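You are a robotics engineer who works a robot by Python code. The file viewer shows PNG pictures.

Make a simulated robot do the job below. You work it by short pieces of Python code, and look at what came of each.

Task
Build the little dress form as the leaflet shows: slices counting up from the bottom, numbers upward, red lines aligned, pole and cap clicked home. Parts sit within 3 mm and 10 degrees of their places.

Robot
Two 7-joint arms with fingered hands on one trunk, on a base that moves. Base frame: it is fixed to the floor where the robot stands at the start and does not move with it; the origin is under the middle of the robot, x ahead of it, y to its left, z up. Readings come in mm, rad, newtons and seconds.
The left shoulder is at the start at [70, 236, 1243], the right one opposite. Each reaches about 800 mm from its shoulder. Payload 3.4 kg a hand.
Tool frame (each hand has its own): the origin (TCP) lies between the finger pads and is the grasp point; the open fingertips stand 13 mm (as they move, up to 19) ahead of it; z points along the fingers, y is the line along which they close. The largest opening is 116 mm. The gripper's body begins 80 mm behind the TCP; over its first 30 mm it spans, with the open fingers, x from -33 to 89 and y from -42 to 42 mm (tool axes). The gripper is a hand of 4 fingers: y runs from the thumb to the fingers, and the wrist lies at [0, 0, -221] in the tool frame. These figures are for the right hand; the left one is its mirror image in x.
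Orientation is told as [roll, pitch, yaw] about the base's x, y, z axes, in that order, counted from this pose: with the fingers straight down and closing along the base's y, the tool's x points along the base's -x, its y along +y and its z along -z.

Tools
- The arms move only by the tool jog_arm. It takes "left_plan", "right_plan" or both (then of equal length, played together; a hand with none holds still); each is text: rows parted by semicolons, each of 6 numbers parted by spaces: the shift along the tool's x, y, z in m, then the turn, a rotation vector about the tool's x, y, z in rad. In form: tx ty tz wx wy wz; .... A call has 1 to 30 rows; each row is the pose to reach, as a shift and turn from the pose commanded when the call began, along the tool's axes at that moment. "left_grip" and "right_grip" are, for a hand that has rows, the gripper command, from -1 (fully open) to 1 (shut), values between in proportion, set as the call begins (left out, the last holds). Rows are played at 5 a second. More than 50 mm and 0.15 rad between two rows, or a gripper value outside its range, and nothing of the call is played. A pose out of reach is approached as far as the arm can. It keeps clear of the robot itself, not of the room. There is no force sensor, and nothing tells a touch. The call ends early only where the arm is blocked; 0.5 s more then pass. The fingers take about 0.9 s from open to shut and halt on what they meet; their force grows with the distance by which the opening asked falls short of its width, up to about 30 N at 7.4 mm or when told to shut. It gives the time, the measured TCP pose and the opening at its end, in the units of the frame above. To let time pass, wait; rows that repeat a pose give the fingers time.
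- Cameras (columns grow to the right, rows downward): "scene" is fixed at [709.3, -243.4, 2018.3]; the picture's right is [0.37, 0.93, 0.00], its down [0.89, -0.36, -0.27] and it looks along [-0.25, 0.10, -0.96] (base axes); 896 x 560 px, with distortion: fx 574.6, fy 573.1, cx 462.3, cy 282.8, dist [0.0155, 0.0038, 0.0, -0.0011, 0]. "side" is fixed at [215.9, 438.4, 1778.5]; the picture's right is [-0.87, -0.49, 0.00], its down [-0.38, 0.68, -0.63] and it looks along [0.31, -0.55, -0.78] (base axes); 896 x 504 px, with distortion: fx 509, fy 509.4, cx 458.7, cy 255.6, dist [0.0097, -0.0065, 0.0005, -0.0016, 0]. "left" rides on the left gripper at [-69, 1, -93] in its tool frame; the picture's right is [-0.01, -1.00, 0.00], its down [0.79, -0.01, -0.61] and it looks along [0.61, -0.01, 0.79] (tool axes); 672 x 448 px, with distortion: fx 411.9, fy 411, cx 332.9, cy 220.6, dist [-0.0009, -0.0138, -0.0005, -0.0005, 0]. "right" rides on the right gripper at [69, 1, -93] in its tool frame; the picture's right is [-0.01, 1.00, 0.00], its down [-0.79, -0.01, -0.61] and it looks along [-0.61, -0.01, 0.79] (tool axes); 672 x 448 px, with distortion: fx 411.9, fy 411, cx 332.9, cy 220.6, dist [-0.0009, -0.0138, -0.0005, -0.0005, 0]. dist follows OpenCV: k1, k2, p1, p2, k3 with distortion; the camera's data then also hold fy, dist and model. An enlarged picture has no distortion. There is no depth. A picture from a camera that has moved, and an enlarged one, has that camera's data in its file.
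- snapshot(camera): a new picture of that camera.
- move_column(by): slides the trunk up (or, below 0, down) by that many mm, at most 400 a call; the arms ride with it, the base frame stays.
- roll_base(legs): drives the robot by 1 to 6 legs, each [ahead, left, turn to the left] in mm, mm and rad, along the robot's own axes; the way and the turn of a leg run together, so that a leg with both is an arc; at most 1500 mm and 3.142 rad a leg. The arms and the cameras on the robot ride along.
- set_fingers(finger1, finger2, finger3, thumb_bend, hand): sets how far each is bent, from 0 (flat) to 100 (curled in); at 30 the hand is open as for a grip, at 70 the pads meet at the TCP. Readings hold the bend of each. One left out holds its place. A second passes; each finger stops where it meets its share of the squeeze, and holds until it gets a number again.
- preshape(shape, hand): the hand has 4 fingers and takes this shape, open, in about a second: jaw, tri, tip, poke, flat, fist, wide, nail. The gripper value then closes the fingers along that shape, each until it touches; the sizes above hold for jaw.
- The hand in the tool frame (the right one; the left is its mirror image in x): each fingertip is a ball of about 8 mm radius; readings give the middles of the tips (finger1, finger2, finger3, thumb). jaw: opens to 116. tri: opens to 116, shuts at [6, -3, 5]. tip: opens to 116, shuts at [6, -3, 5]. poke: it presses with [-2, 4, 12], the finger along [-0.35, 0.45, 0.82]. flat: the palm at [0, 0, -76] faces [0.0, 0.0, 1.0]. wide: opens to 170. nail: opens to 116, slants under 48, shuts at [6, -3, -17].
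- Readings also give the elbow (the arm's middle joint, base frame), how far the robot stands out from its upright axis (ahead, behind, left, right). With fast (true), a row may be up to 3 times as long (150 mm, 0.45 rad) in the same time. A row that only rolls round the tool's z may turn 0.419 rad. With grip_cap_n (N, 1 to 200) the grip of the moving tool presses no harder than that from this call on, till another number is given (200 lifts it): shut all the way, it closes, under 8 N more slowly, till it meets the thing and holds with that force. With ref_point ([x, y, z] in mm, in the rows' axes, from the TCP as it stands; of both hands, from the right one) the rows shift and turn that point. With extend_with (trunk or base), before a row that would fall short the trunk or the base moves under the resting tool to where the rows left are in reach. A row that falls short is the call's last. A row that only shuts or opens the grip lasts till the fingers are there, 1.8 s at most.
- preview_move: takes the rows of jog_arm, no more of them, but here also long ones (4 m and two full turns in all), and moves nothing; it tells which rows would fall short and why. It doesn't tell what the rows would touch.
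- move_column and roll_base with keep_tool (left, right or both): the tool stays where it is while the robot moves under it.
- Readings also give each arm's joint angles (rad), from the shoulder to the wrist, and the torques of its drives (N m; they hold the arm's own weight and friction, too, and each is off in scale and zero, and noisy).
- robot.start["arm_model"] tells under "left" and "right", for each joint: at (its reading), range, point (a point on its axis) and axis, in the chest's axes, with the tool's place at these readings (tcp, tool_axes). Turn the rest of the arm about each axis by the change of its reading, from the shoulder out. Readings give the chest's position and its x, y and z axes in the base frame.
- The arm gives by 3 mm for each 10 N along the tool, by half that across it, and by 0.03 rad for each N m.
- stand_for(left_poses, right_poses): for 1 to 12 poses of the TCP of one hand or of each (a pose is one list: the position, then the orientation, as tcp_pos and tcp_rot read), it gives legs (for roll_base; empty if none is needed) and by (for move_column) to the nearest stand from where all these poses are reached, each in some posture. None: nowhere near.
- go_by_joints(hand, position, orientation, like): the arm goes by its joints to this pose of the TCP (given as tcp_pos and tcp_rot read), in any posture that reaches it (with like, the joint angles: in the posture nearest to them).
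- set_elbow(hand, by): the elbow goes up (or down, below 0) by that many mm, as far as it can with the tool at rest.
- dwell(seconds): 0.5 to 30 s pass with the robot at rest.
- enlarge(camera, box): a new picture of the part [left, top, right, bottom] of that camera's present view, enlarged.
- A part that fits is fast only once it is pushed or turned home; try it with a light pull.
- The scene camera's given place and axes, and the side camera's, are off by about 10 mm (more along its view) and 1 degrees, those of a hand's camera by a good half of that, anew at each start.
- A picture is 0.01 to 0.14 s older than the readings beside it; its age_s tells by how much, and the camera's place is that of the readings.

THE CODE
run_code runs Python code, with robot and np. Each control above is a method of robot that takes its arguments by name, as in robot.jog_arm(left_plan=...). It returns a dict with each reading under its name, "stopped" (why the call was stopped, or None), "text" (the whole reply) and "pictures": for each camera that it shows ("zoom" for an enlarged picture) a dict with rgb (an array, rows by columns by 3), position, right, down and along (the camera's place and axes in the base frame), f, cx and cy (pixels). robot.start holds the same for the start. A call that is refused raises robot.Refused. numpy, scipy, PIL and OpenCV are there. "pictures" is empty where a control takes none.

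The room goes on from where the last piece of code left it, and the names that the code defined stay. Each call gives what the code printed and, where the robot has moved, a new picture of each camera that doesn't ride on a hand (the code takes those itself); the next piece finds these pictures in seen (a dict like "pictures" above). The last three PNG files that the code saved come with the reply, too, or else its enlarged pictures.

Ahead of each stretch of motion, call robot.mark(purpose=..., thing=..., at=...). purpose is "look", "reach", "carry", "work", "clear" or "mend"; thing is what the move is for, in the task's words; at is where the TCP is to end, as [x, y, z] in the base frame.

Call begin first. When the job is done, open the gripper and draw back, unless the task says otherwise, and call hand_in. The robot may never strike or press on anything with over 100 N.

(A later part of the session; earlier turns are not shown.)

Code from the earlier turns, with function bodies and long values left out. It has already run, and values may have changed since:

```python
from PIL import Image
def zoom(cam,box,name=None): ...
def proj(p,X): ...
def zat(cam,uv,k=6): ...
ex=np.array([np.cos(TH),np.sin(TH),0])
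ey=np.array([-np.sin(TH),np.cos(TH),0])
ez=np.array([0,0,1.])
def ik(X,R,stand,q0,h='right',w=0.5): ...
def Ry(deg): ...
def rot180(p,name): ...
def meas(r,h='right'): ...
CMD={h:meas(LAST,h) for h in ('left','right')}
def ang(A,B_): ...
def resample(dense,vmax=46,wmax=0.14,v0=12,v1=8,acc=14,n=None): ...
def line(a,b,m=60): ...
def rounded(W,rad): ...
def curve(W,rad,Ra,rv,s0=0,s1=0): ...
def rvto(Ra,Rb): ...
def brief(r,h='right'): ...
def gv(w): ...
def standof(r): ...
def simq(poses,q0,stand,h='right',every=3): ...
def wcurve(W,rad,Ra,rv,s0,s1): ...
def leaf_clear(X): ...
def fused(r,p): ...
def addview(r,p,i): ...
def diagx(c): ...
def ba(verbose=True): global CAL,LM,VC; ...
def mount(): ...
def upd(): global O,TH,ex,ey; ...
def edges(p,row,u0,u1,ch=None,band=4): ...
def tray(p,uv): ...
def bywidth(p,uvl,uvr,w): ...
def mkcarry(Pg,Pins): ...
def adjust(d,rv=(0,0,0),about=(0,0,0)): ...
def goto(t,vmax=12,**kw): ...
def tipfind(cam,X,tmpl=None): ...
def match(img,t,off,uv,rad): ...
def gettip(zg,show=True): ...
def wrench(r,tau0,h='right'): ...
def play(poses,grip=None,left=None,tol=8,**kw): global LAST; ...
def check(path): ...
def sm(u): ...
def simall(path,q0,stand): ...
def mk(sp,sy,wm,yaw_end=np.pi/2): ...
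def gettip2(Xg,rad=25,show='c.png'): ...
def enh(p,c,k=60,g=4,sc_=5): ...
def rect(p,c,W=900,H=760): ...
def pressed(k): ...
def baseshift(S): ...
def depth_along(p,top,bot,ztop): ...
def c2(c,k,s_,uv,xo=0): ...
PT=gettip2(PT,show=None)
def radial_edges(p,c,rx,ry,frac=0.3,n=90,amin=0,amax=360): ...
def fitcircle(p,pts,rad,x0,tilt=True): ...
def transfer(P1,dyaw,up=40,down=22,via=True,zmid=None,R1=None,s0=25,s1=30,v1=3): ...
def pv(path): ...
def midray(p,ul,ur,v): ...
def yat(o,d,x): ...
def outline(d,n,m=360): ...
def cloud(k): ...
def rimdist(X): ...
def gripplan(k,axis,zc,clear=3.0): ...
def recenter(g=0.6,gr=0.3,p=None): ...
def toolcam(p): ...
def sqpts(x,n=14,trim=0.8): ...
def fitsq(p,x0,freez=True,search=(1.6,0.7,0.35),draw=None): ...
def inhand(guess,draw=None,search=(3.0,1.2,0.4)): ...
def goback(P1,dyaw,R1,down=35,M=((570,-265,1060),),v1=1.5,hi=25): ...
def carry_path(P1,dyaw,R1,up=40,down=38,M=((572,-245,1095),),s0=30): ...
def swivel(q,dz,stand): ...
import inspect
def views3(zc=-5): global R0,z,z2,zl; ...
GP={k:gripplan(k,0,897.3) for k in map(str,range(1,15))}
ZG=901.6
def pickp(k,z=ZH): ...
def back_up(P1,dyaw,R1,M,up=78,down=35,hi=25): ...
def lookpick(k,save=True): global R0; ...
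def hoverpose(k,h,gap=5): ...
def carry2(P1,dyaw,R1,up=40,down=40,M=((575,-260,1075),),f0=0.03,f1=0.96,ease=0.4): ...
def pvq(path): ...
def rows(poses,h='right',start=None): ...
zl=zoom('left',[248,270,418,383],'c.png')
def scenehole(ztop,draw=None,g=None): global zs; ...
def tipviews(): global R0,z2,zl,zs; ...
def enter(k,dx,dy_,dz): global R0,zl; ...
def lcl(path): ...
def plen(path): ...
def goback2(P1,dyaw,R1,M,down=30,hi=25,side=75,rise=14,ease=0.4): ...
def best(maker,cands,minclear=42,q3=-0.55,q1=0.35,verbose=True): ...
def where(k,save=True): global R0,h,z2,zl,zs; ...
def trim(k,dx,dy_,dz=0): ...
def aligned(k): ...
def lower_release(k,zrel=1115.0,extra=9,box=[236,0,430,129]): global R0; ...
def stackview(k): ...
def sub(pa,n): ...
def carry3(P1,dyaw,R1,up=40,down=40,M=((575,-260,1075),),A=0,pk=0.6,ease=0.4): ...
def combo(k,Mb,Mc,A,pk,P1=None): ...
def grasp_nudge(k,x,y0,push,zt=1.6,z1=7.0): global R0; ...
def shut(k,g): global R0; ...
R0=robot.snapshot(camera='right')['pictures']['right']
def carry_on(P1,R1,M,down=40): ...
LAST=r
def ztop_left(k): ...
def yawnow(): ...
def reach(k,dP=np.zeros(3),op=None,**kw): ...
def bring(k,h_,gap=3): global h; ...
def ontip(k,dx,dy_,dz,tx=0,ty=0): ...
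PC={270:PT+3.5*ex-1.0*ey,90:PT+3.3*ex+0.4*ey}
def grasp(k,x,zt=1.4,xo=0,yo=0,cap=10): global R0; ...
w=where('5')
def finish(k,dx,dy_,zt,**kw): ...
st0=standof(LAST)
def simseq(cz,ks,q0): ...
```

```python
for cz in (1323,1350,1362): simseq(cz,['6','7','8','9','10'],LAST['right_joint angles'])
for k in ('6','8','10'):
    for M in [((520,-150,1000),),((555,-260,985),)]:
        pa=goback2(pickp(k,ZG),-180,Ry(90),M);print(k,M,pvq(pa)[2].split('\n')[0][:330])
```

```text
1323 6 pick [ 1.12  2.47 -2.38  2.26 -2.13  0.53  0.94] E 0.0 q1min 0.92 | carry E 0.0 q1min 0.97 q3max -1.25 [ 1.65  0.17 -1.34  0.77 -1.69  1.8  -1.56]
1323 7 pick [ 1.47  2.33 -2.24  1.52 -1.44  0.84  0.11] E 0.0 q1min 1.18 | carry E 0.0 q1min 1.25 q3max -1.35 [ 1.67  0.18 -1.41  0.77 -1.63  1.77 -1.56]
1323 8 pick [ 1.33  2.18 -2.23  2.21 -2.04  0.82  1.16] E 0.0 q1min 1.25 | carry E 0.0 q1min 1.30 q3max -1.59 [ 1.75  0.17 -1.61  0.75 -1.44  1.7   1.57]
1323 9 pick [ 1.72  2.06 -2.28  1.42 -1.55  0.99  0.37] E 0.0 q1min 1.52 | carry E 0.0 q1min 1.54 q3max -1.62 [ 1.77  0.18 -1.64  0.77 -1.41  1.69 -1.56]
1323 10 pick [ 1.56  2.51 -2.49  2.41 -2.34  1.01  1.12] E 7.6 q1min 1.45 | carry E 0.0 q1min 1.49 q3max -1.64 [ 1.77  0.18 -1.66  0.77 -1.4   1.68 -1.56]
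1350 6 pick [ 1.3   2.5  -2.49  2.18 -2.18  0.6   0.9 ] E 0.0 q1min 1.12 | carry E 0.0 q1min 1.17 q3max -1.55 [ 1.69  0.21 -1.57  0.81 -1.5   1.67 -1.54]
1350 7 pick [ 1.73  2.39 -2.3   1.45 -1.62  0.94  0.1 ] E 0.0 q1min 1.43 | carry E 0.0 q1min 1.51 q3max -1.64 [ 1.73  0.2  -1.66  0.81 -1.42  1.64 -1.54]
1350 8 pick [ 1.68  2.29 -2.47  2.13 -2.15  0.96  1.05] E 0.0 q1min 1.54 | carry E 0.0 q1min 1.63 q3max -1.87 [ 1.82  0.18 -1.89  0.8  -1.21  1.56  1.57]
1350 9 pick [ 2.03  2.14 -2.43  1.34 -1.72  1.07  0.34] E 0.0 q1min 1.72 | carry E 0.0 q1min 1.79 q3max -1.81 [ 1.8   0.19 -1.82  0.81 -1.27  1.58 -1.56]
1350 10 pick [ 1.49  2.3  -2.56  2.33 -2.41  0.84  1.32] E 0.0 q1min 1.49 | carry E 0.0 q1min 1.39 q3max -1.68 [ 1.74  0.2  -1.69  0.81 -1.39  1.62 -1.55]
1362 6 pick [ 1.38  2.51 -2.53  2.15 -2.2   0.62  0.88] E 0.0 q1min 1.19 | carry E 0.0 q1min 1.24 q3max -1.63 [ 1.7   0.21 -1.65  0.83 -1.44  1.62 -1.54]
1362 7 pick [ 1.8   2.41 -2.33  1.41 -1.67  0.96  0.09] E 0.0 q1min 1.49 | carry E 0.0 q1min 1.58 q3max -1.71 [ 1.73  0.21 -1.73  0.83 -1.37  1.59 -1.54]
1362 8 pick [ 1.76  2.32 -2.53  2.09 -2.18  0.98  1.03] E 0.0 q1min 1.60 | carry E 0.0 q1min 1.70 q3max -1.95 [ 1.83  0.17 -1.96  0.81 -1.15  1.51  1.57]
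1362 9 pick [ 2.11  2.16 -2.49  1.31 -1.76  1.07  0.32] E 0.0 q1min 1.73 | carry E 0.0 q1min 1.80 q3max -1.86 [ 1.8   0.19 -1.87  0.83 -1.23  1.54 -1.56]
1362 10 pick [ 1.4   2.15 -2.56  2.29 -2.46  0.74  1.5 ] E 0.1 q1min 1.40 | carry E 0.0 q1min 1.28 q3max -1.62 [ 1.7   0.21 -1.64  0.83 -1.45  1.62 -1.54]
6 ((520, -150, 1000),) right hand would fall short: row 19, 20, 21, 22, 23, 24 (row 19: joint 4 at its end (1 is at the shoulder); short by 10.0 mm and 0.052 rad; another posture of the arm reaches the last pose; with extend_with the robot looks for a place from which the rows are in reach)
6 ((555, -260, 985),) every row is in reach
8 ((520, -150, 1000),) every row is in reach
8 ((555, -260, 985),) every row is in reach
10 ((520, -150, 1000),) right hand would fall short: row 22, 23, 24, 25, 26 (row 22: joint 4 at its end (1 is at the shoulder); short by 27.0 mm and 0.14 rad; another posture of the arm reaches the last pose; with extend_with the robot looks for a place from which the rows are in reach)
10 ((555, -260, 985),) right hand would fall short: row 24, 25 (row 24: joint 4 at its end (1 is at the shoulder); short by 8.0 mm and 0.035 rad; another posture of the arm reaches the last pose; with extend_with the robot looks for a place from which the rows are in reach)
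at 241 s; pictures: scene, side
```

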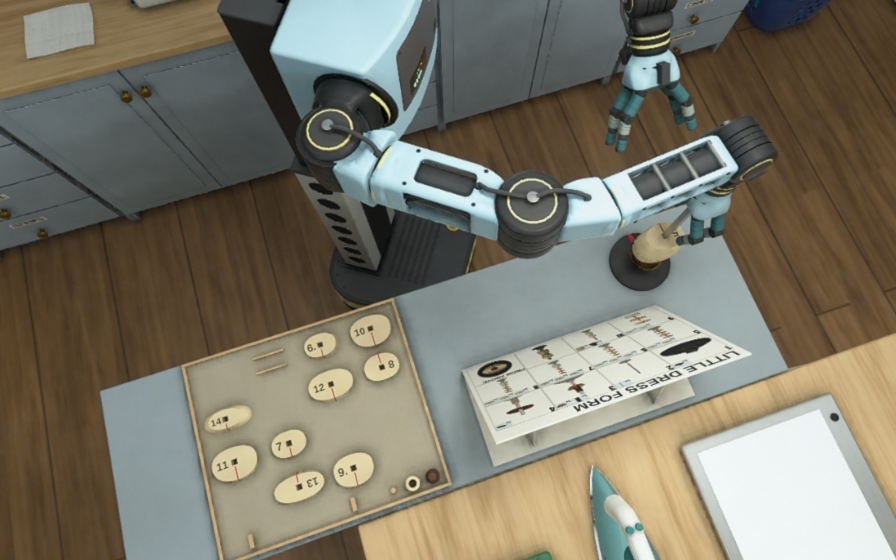

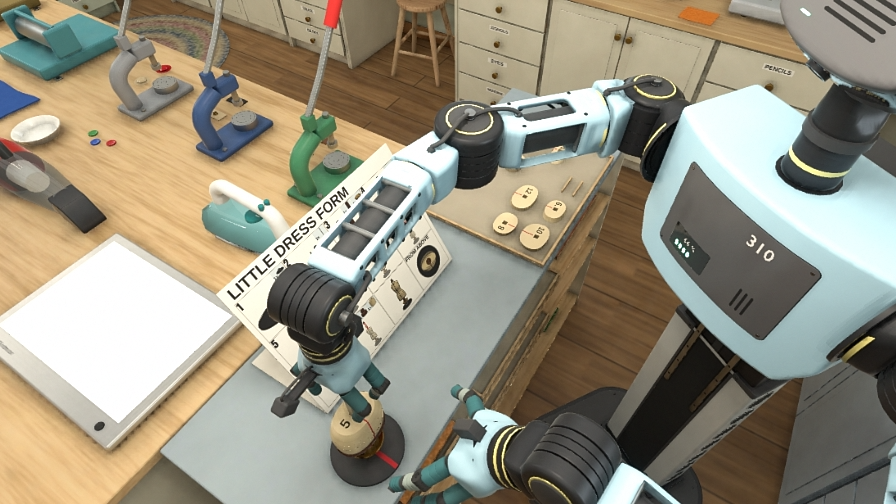

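```python
def best(maker,cands,minclear=42,q3=-0.55,q1=0.35,verbose=True,q4=2.47):
    L_=[]
    for M in cands:
        pa=maker(M);c=lcl(pa)
        if c>=minclear and len(pa)<=30: L_.append((plen(pa),c,M,pa))
    L_.sort(key=lambda a:a[0]);st=standof(LAST);fb=None
    for ln,c,M,pa in L_[:70]:
        Q,E=simall(pa,LAST['right_joint angles'],st);sco=min(q3-Q[:,2].max(),Q[:,0].min()-q1,10*(q4-Q[:,3].max()))
        if E.max()<0.5 and (fb is None or sco>fb[0]): fb=(sco,ln,c,M,pa,Q)
        if E.max()<0.5 and sco>=0 and pvq(pa)[0]: fb=(sco,ln,c,M,pa,Q);break
    sco,ln,c,M,pa,Q=fb;ok,_,txt=pvq(pa)
    if verbose: print('path',len(pa),'rows len %.0f leaflet %.0f'%(ln,c),M,'score %.2f'%sco,'q end',Q[-1].round(2),txt.split('\n')[0][:120])
    assert ok;return pa
CM=[((x_,y_,z_),) for x_ in (510,535,560,585,610) for y_ in (-180,-230,-280,-330,-380) for z_ in (960,985,1015,1050,1085)]
x=reach('6',dP=0.6*ex,hi=15);assert abs(x[0])<4 and abs(x[1]-GP['6']['off'])<4 and abs(x[3])<0.05
h=grasp('6',x,yo=0.6,cap=5);print(GP['6'])
```

```text
path 28 rows len 750 leaflet 69 ((510, -280, 960),) score 0.05 q end [ 1.02  2.48 -2.31  2.3  -2.08  0.5   0.93] every row is in reach
right t 247.8 stop None pos [ 432.7 -415.1  915.4] err [ 1.04 -0.24 -1.2 ] rerr [ 0.05 -0.23 -0.08] open 47.6 q [ 0.93  2.4  -2.29  2.3  -2.18  0.41  1.1 ] chest z 1324.3
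in hand [-1.02  1.14 15.37] yaw 0.04 56 0.005
expected [ 0.16  2.51 15.18]
tip -0.59 -0.41 1178.09 gap 0.06
right t 248.8 stop None pos [ 432.  -413.   902.4] err [ 0.43  0.84 -0.23] rerr [ 0.05 -0.12  0.01] open 47.6 q [ 0.94  2.34 -2.33  2.27 -2.26  0.4   1.2 ] chest z 1321.9
right t 249.8 stop None pos [ 431.9 -413.2  902.6] err [ 0.33  0.64 -0.03] rerr [ 0.05 -0.12  0.01] open 37.3 q [ 0.94  2.34 -2.33  2.27 -2.26  0.4   1.19] chest z 1321.7
in hand [0.99 0.28 2.28] yaw 0.6 56 0.004
[[18.7, 27.4, 3.9], [-19.0, 25.9, 5.0], [-18.8, -25.2, 4.3], [19.2, -26.9, 4.9]]
{'off': np.float64(0.4), 'width': np.float64(40.8), 'open': np.float64(47.4), 'nb': (np.float64(14.2), '12'), 'rim': np.float64(2.0)}
at 250 s; pictures: scene, side, b.png
```

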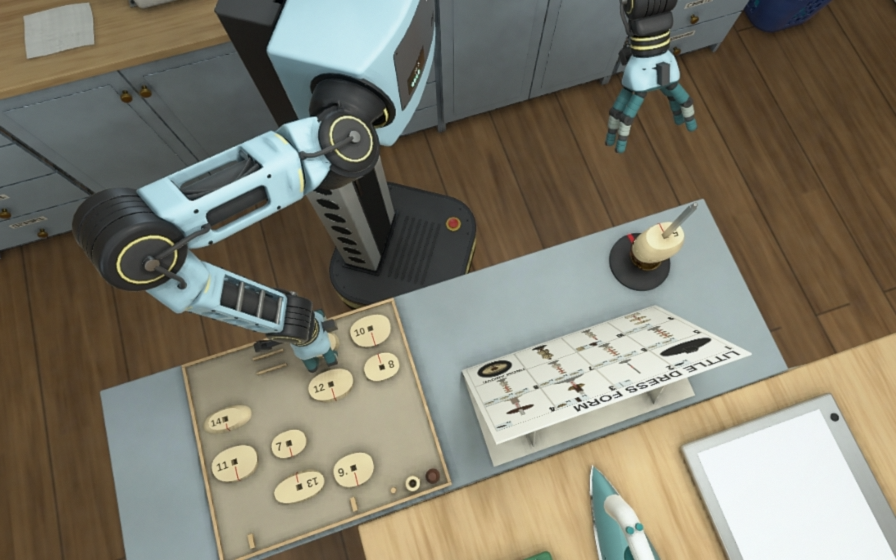

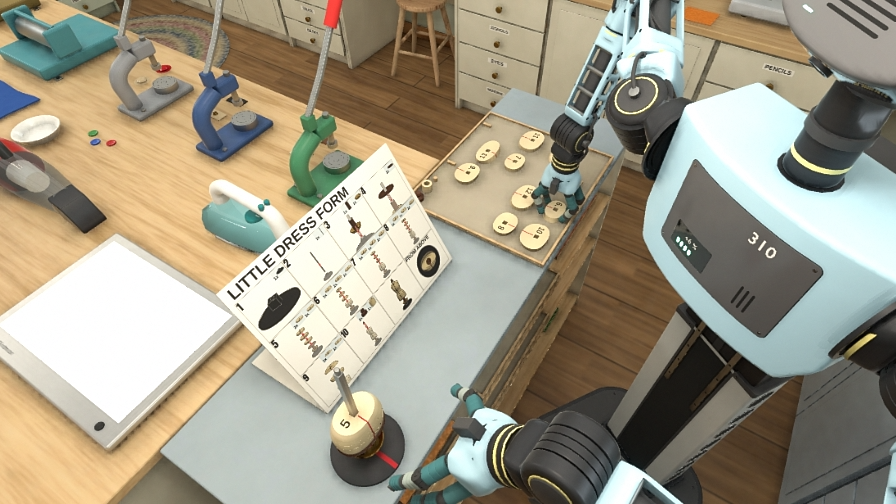

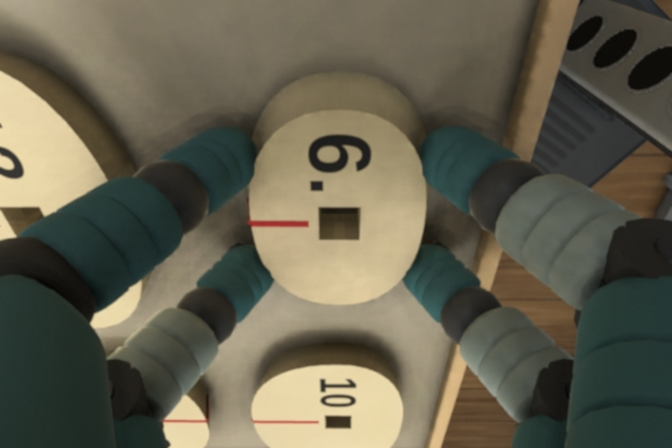

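```python
w,pr=bring('6',h,gap=3.5)
```

```text
path 28 rows len 805 leaflet 68 ((510, -230, 960),) score 0.09 q end [ 1.63  0.15 -1.27  0.74 -1.77  1.82 -1.59] every row is in reach
right t 256.7 stop None pos [ 500.7  261.3 1196.6] err [-0.38  2.5   0.71] rerr [ 0.1  -0.29  0.16] open 38.0 q [ 1.67  0.18 -1.37  0.79 -1.66  1.79 -1.55] chest z 1322.0
in hand [1.44 0.12 3.79] yaw 0.0 56 0.009
scene hole ex 1.09 ey 1.22 yaw 0.71 56 0.04
left: line h 78 px, ztop 1195.5 (by reading 1195.3), gap over tip 5.4, ey 1.45 | scene 1.19 1.12
shift in hand (ex,ey,z) [-0.16  0.44 -1.51] z excess 0.0
at 257 s; pictures: scene, side, a.png
```

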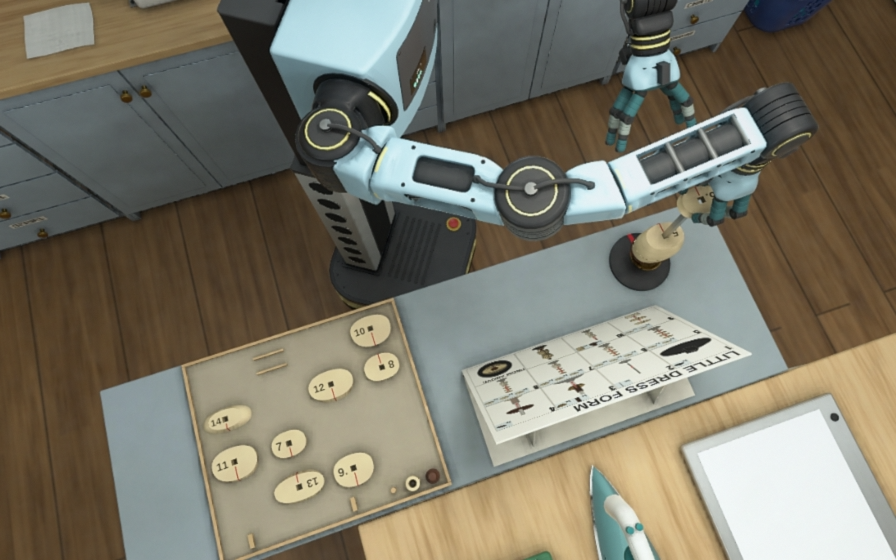

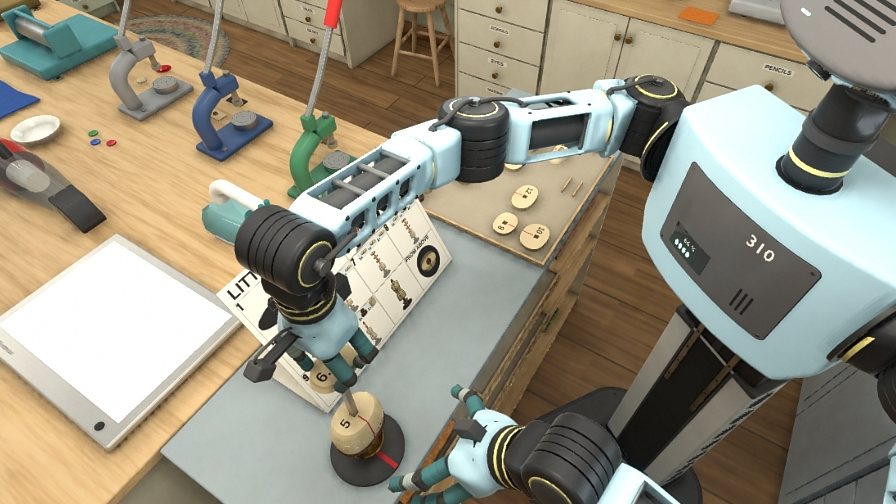

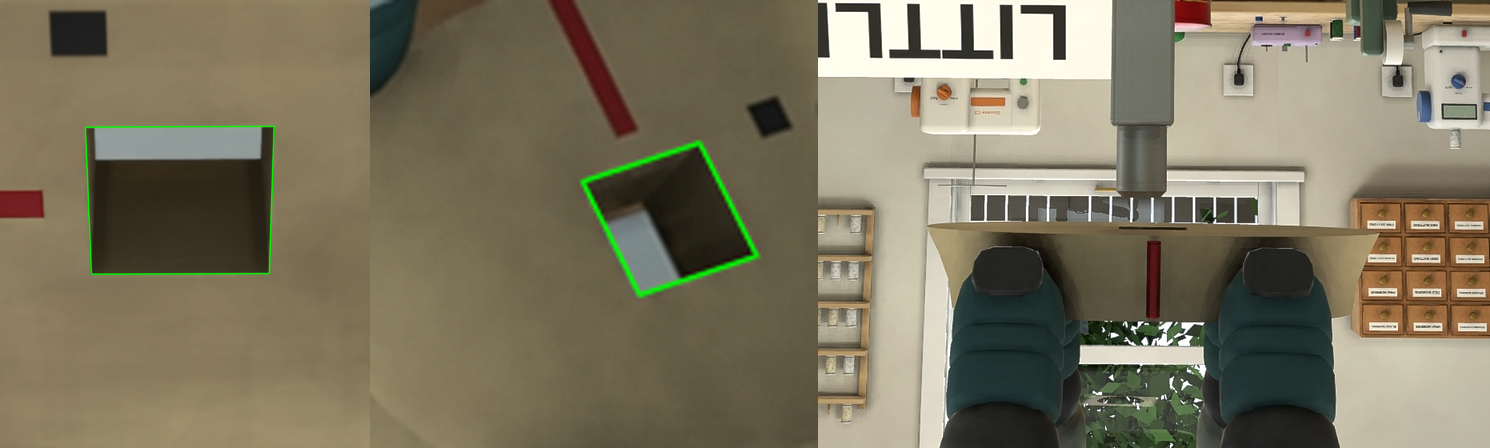

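```python
ontip('6',-0.55,-0.95,13.9,tx=-0.5,ty=-0.8)
w=where('6')
```

```text
right t 258.2 stop None pos [ 501.5  258.4 1183.5] err [1.15 0.43 1.5 ] rerr [ 0.16 -0.24 -0.01] open 37.6 q [ 1.65  0.19 -1.38  0.83 -1.67  1.78 -1.54] chest z 1322.0
in hand [1.35 0.26 4.09] yaw 0.13 56 0.01
scene hole ex 0.88 ey 0.04 yaw 0.66 56 0.051
left: line h 76 px, ztop 1181.0 (by reading 1181.9), gap over tip -9.1, ey -0.14 | scene 0.98 -0.06
at 258 s; pictures: scene, side, a.png
```

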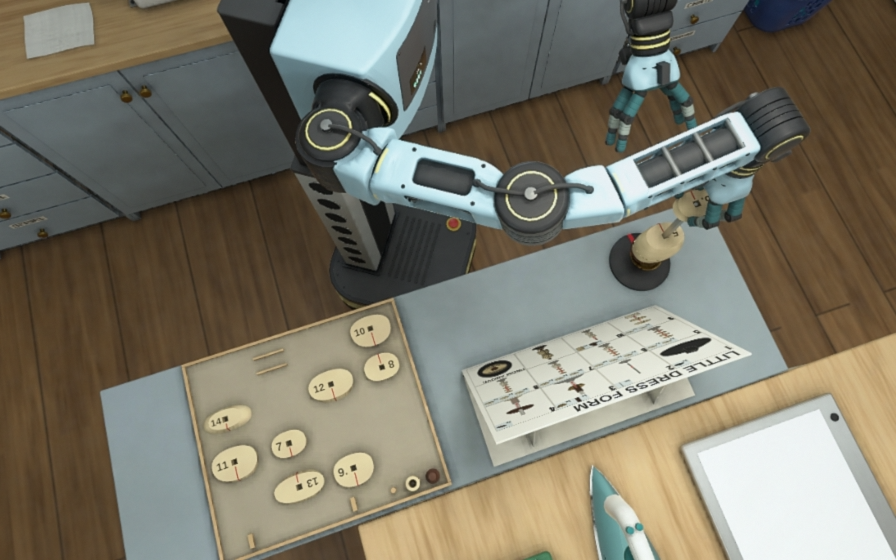

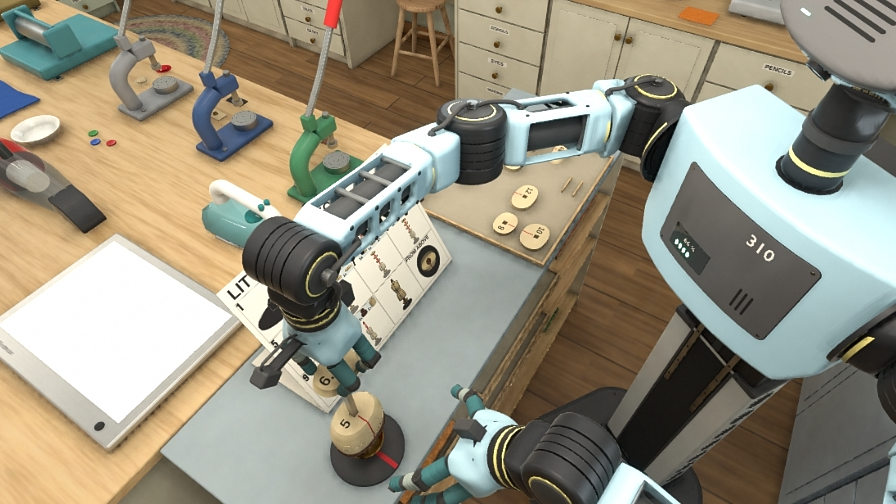

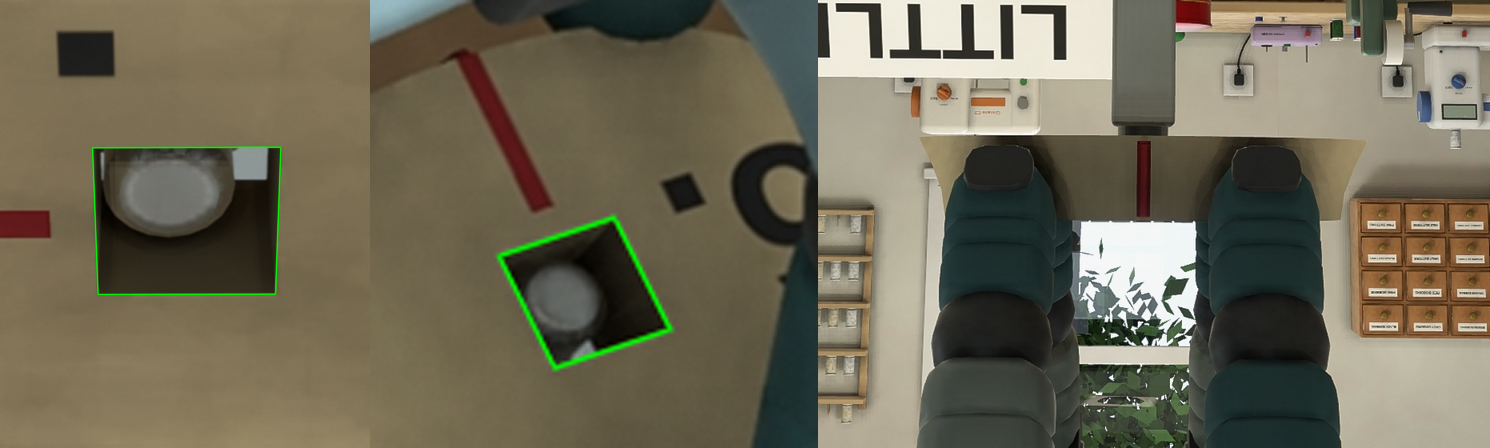

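```python
finish('6',-1.0,0.1,w[2])
```

```text
right t 259.3 stop None pos [ 498.5  259.  1177.4] err [-0.86  0.88  2.11] rerr [ 0.16 -0.24 -0.01] open 37.6 q [ 1.64  0.2  -1.39  0.85 -1.67  1.77 -1.52] chest z 1322.0
top now 1174.8
aligned (cmd frame) [ 1.85 -1.45 -6.92]
right t 260.9 stop None pos [ 496.9  258.9 1114.9] err [-2.46  0.78 -0.1 ] rerr [ 0.16 -0.24 -0.01] open 37.4 q [ 1.53  0.23 -1.42  0.9  -1.71  1.66 -1.5 ] chest z 1321.8
right t 261.9 stop None pos [ 496.5  258.9 1114.8] err [-2.86  0.78 -0.2 ] rerr [ 0.16 -0.24 -0.01] open 50.2 q [ 1.53  0.23 -1.42  0.9  -1.7   1.66 -1.5 ] chest z 1322.4
at 262 s; pictures: scene, side, a.png
```

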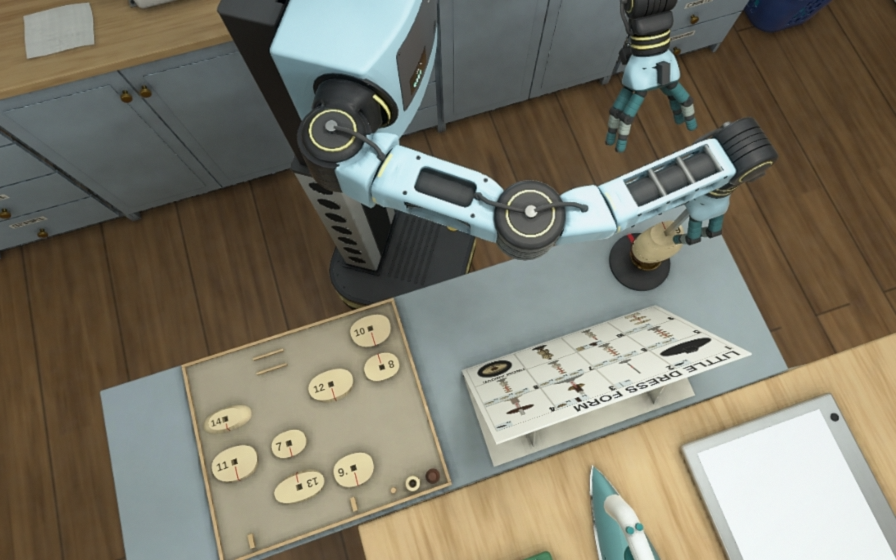

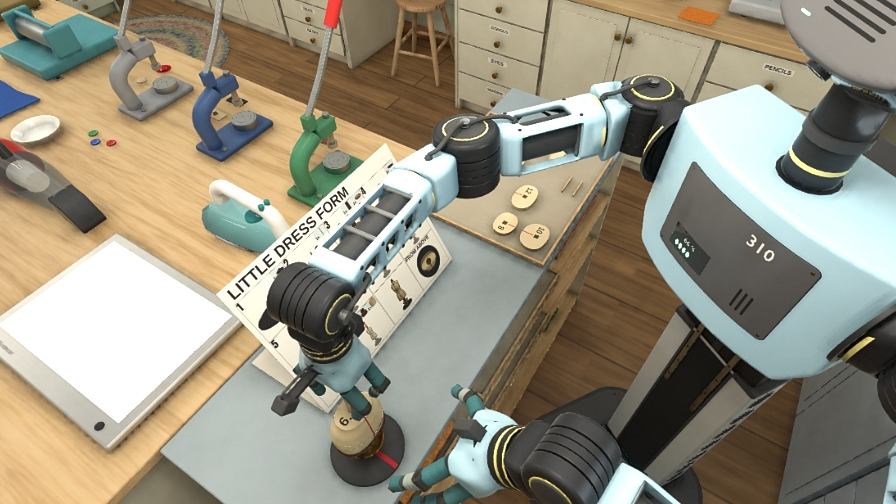

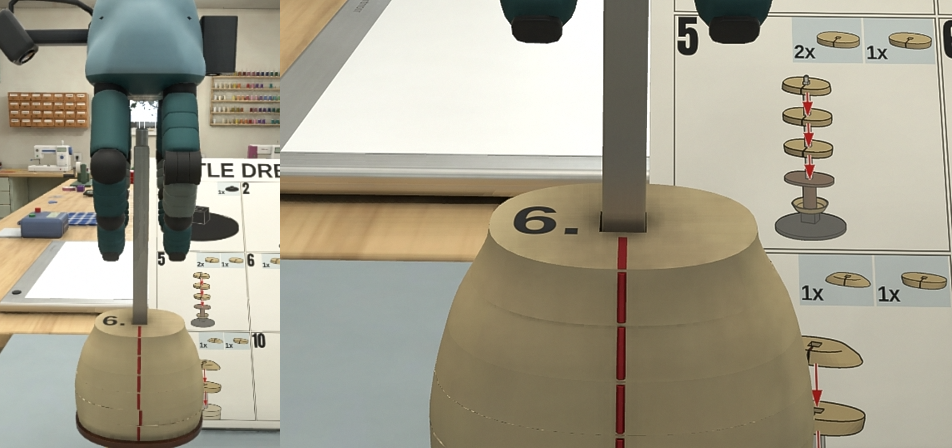

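```python
PC[270]=PT+3.0*ex-1.2*ey
x=reach('7');assert abs(x[0])<4.5 and abs(x[1]-GP['7']['off'])<4.5 and abs(x[3])<0.05
h=grasp('7',x,cap=8);assert abs(h[3])<0.07 and 0<h[2]<3.5
w,pr=bring('7',h,gap=2.5)
```

```text
path 28 rows len 852 leaflet 62 ((560, -380, 985),) score 0.83 q end [ 1.47  2.36 -2.18  1.55 -1.46  0.9   0.11] every row is in reach
right t 268.7 stop None pos [ 590.4 -523.2  916.6] err [0.77 1.73 0.  ] rerr [-0.   -0.06  0.04] open 47.5 q [ 1.32  2.31 -2.17  1.58 -1.35  0.79  0.11] chest z 1321.6
in hand [ 1.26  1.19 17.11] yaw 0.14 56 0.003
expected [ 2.31  1.62 16.45]
tip -0.6 -0.42 1178.08 gap 0.06
right t 269.7 stop None pos [ 589.5 -523.8  901.6] err [0.62 2.36 0.71] rerr [-0.   -0.06  0.14] open 47.5 q [ 1.36  2.28 -2.24  1.54 -1.34  0.76  0.1 ] chest z 1321.7
right t 270.6 stop None pos [ 588.6 -523.5  901.5] err [-0.28  2.66  0.61] rerr [0.   0.06 0.14] open 35.8 q [ 1.36  2.28 -2.23  1.54 -1.33  0.76  0.1 ] chest z 1322.1
in hand [0.04 1.15 2.51] yaw -0.03 56 0.006
[[19.1, 28.2, 5.6], [-19.3, 27.6, 5.0], [-18.8, -26.9, 4.9], [19.4, -26.3, 4.9]]
path 28 rows len 899 leaflet 56 ((560, -280, 1015),) score 0.68 q end [ 1.65  0.16 -1.34  0.74 -1.7   1.8  -1.57] every row is in reach
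right t 277.6 stop None pos [ 495.9  260.2 1195.5] err [-3.84  0.58  0.38] rerr [-0.01 -0.11  0.16] open 36.1 q [ 1.67  0.18 -1.38  0.81 -1.65  1.78 -1.53] chest z 1324.0
in hand [0.33 0.93 1.22] yaw -0.01 56 0.015
scene hole ex -2.05 ey -0.31 yaw -0.46 56 0.052
left: line h 79 px, ztop 1197.5 (by reading 1196.8), gap over tip 7.4, ey 0.44 | scene -1.95 -0.41
shift in hand (ex,ey,z) [-0.21  0.29  1.29] z excess 0.2
at 278 s; pictures: scene, side, b.png, a.png
```

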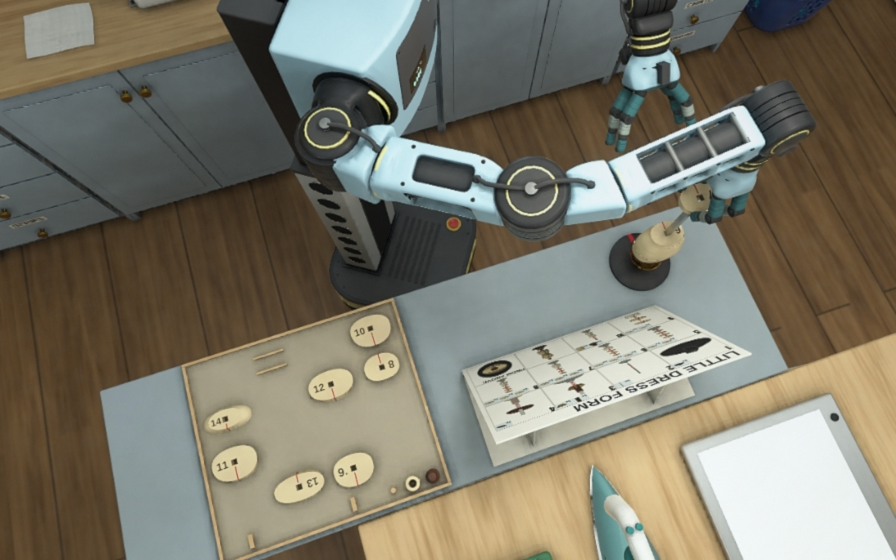

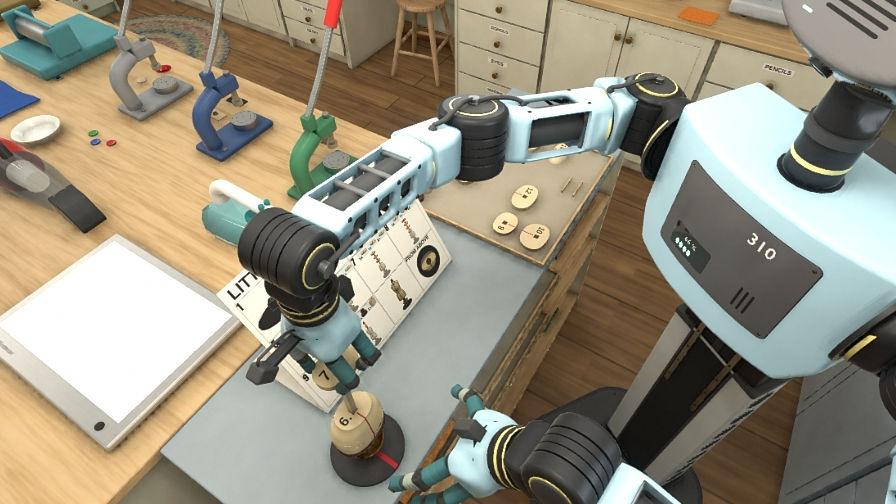

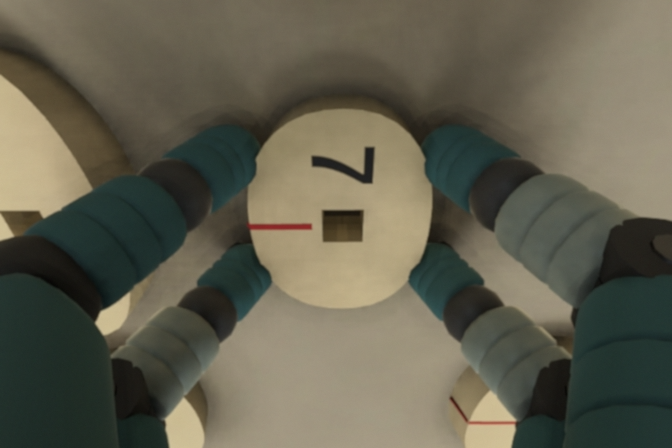

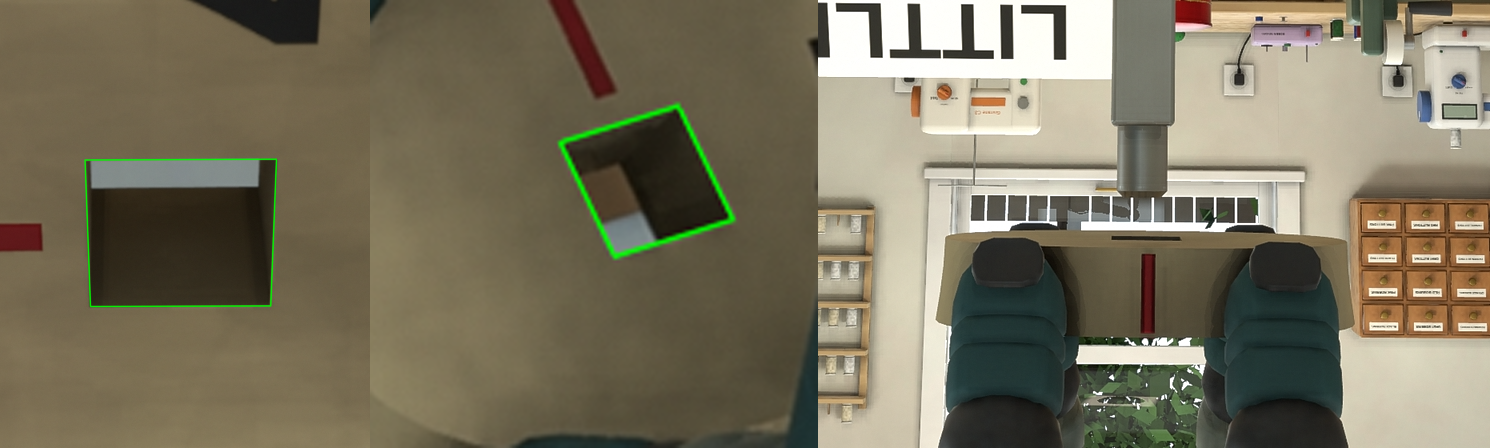

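```python
ontip('7',2.0,-0.35,15.3,tx=-0.2,ty=-1.5)
w=where('7')
```

```text
right t 278.9 stop None pos [ 500.9  260.8 1182.6] err [-0.63  1.58  2.8 ] rerr [ 0.08 -0.11  0.16] open 35.9 q [ 1.65  0.2  -1.4   0.84 -1.67  1.76 -1.52] chest z 1324.0
in hand [0.38 0.61 1.03] yaw -0.18 56 0.022
scene hole ex 1.22 ey 0.31 yaw 0.61 56 0.043
left: line h 76 px, ztop 1181.9 (by reading 1184.1), gap over tip -8.2, ey -0.17 | scene 1.32 0.21
at 279 s; pictures: scene, side, a.png
```

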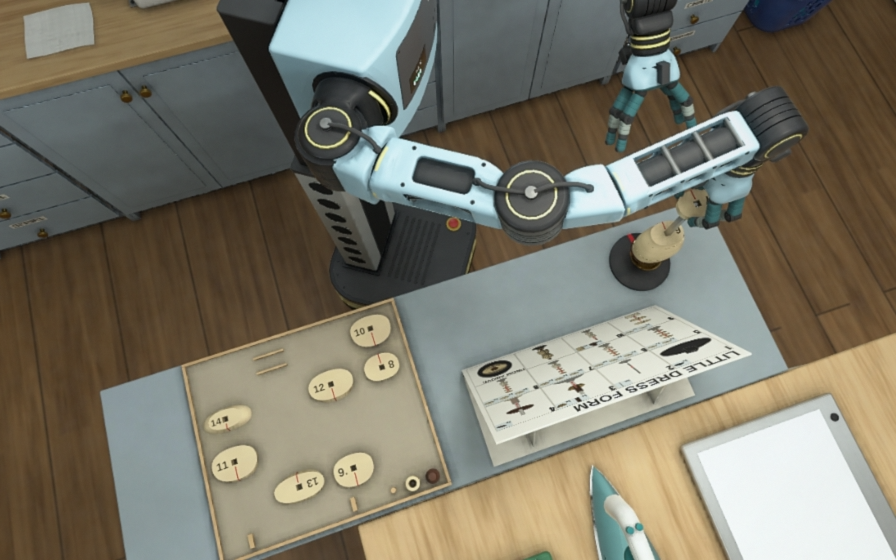

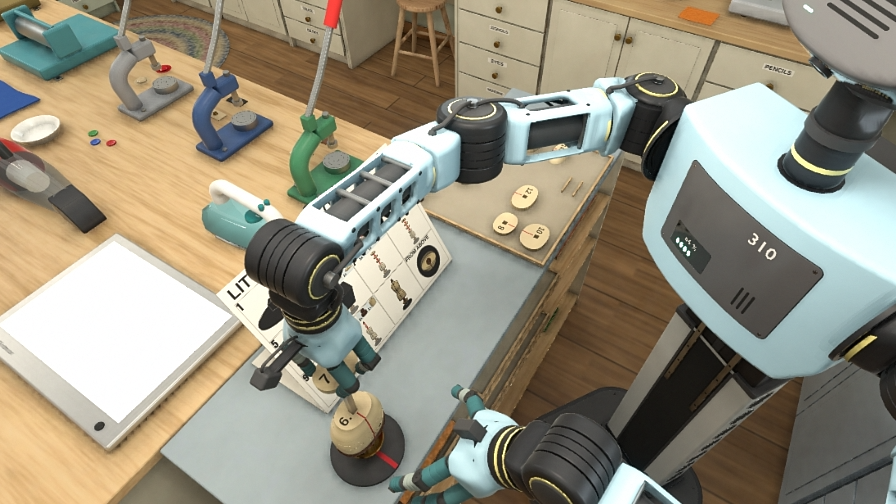

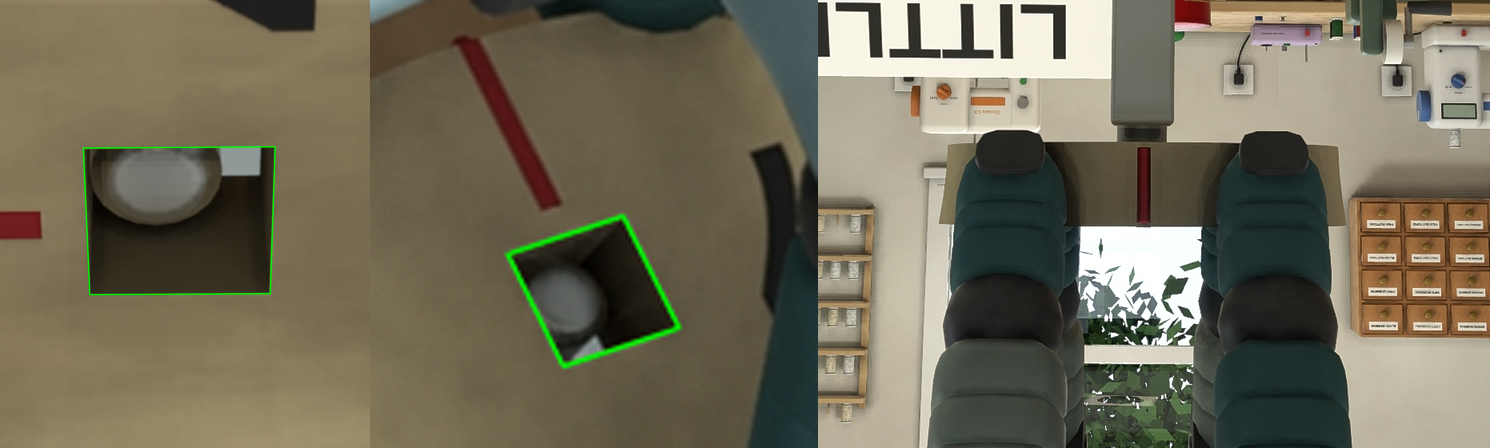

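```python
trim('7',-1.5,0.0,1.3)
w=where('7')
if abs(w[0])<0.75 and abs(w[1])<0.75: finish('7',-w[0],-w[1],w[2])
```

```text
right t 279.4 stop None pos [ 500.5  260.1 1179.3] err [0.47 0.81 0.8 ] rerr [ 0.02 -0.11  0.16] open 35.9 q [ 1.64  0.2  -1.4   0.84 -1.67  1.76 -1.52] chest z 1324.3
in hand [0.3  0.64 1.15] yaw -0.2 56 0.018
scene hole ex 0.85 ey 0.46 yaw 0.53 56 0.035
left: line h 76 px, ztop 1180.1 (by reading 1180.7), gap over tip -10.0, ey 0.05 | scene 0.95 0.36
at 279 s; pictures: scene, side, a.png
```

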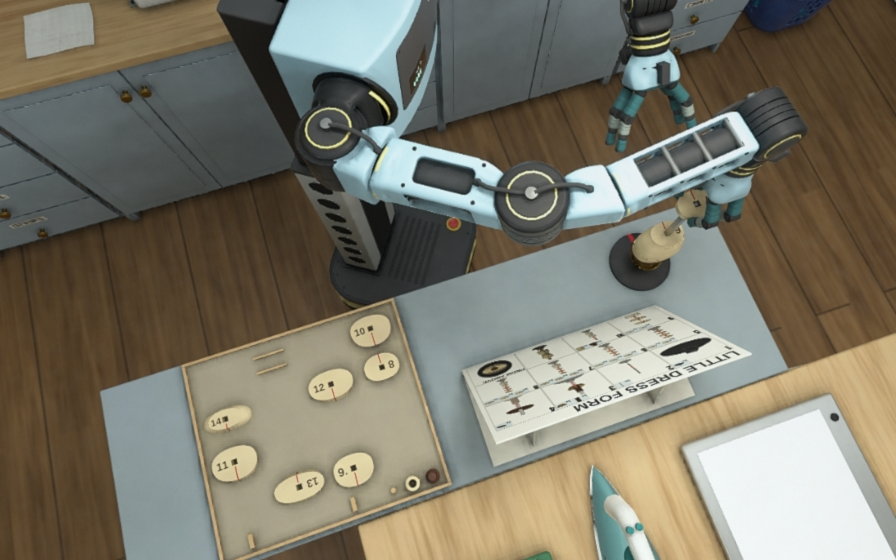

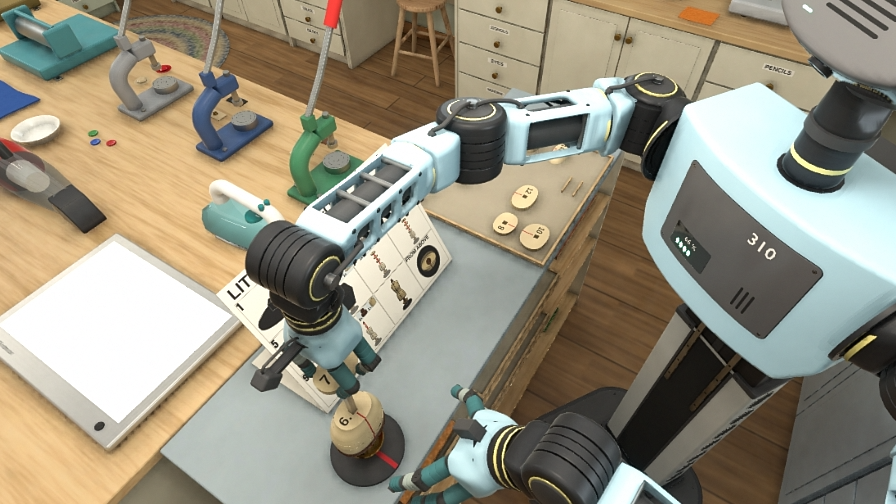

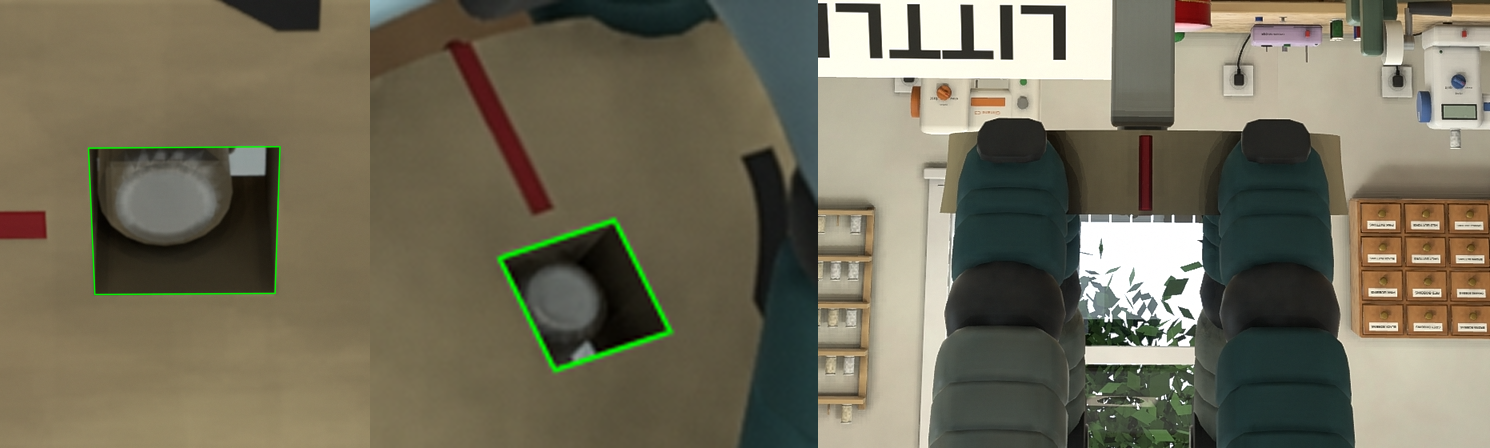

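```python
def enter(k,dx,dy_,dz):
    global R0,zl
    t=adjust(dx*ex+dy_*ey-dz*ez);d1=float(np.clip(dz-4.8-1.2,0,1.5))
    robot.mark(purpose='carry',thing='slice %s onto the pole'%k,at=[float(v) for v in t[0]])
    play([(t[0]+(dz-d1)*ez,t[1]),(t[0]+dz*0.55*ez,t[1]),t])
    R0=robot.snapshot(camera='right')['pictures']['right']
    z2=toolcam(zat('right',proj(toolcam(R0),h[:3]),6));zl=zoom('left',[248,270,418,383])
    Image.fromarray(np.hstack([z2['rgb'],zl['rgb']])).save('a.png')
finish('7',-1.0,-0.15,w[2])
```

```text
right t 280.3 stop None pos [ 498.2  261.  1172.7] err [-0.83  1.82  0.04] rerr [ 0.02 -0.11  0.16] open 35.9 q [ 1.64  0.2  -1.41  0.86 -1.67  1.75 -1.51] chest z 1324.3
top now 1174.5
aligned (cmd frame) [ 1.83 -1.42 -6.59]
right t 281.8 stop None pos [ 499.8  260.5 1115.5] err [0.77 1.32 0.5 ] rerr [ 0.02 -0.11  0.16] open 35.9 q [ 1.54  0.23 -1.44  0.91 -1.7   1.65 -1.49] chest z 1324.3
right t 282.8 stop None pos [ 499.9  260.5 1115.7] err [0.87 1.32 0.7 ] rerr [ 0.02 -0.11  0.16] open 50.0 q [ 1.54  0.23 -1.44  0.91 -1.7   1.65 -1.49] chest z 1324.3
at 283 s; pictures: scene, side, a.png
```

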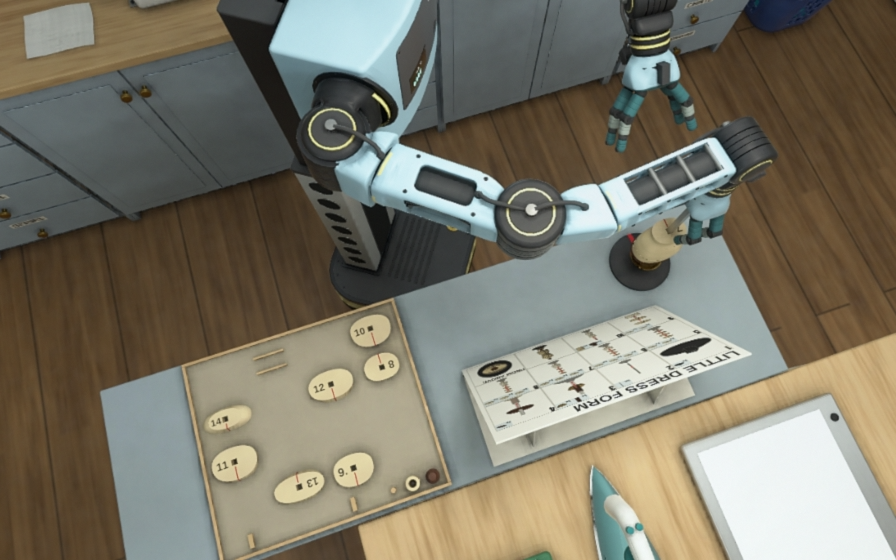

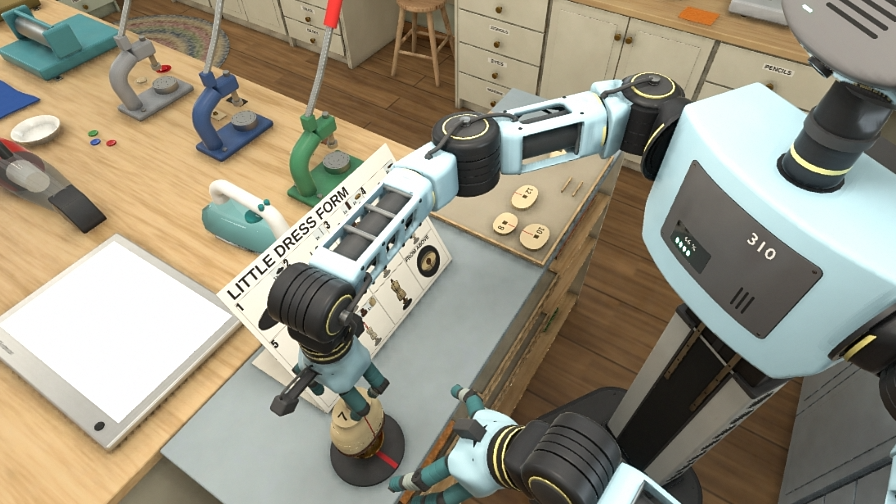

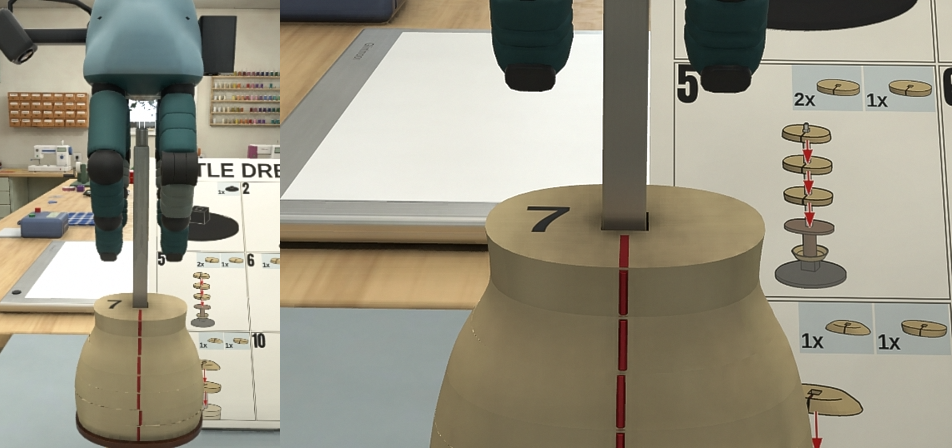

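```python
PC={270:PT+2.3*ex-1.4*ey,90:PT+2.5*ex+0.2*ey}
x=reach('8',hi=18);assert abs(x[0])<4.5 and abs(x[1]-GP['8']['off'])<4.5 and abs(x[3])<0.05
h=grasp('8',x,cap=8);assert abs(h[3])<0.07 and 0<h[2]<3.5
P1,dy,R1=hoverpose('8',h,gap=2.5)
path=best(lambda M:carry2(P1,dy,R1,M=M),CM+[((x_,y_,z_),) for x_ in (500,520,540) for y_ in (-140,-100) for z_ in (970,1000)])
```

```text
path 28 rows len 642 leaflet 63 ((510, -230, 985),) score 0.26 q end [ 1.14  2.15 -2.08  2.24 -1.99  0.76  1.19] every row is in reach
right t 289.6 stop None pos [ 515.6 -314.1  917.1] err [-0.08  1.88  0.5 ] rerr [ 0.11 -0.01  0.15] open 50.9 q [ 1.12  2.15 -2.07  2.25 -2.01  0.75  1.22] chest z 1324.3
in hand [ 0.93 -1.83 17.21] yaw 0.2 56 0.005
expected [ 1.66 -0.99 16.93]
tip -0.59 -0.42 1178.1 gap 0.06
right t 290.5 stop None pos [ 514.2 -314.5  900.6] err [-2.07  2.43 -0.19] rerr [ 0.23 -0.01  0.29] open 50.9 q [ 1.13  2.09 -2.12  2.21 -2.05  0.71  1.26] chest z 1324.3
right t 291.5 stop None pos [ 514.6 -313.9  901.6] err [-1.67  3.03  0.81] rerr [ 0.12  0.05 -0.11] open 40.3 q [ 1.13  2.09 -2.11  2.21 -2.04  0.71  1.26] chest z 1324.3
in hand [ 0.42 -0.86  1.6 ] yaw 1.7 56 0.007
[[18.9, 29.2, 5.1], [-18.8, 28.1, 5.1], [-19.1, -27.7, 4.3], [18.9, -28.0, 4.4]]
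path 20 rows len 703 leaflet 54 ((510, -230, 960),) score 0.52 q end [ 1.71  0.15 -1.5   0.72 -1.55  1.74  1.54] every row is in reach
at 292 s; pictures: scene, side, b.png
```

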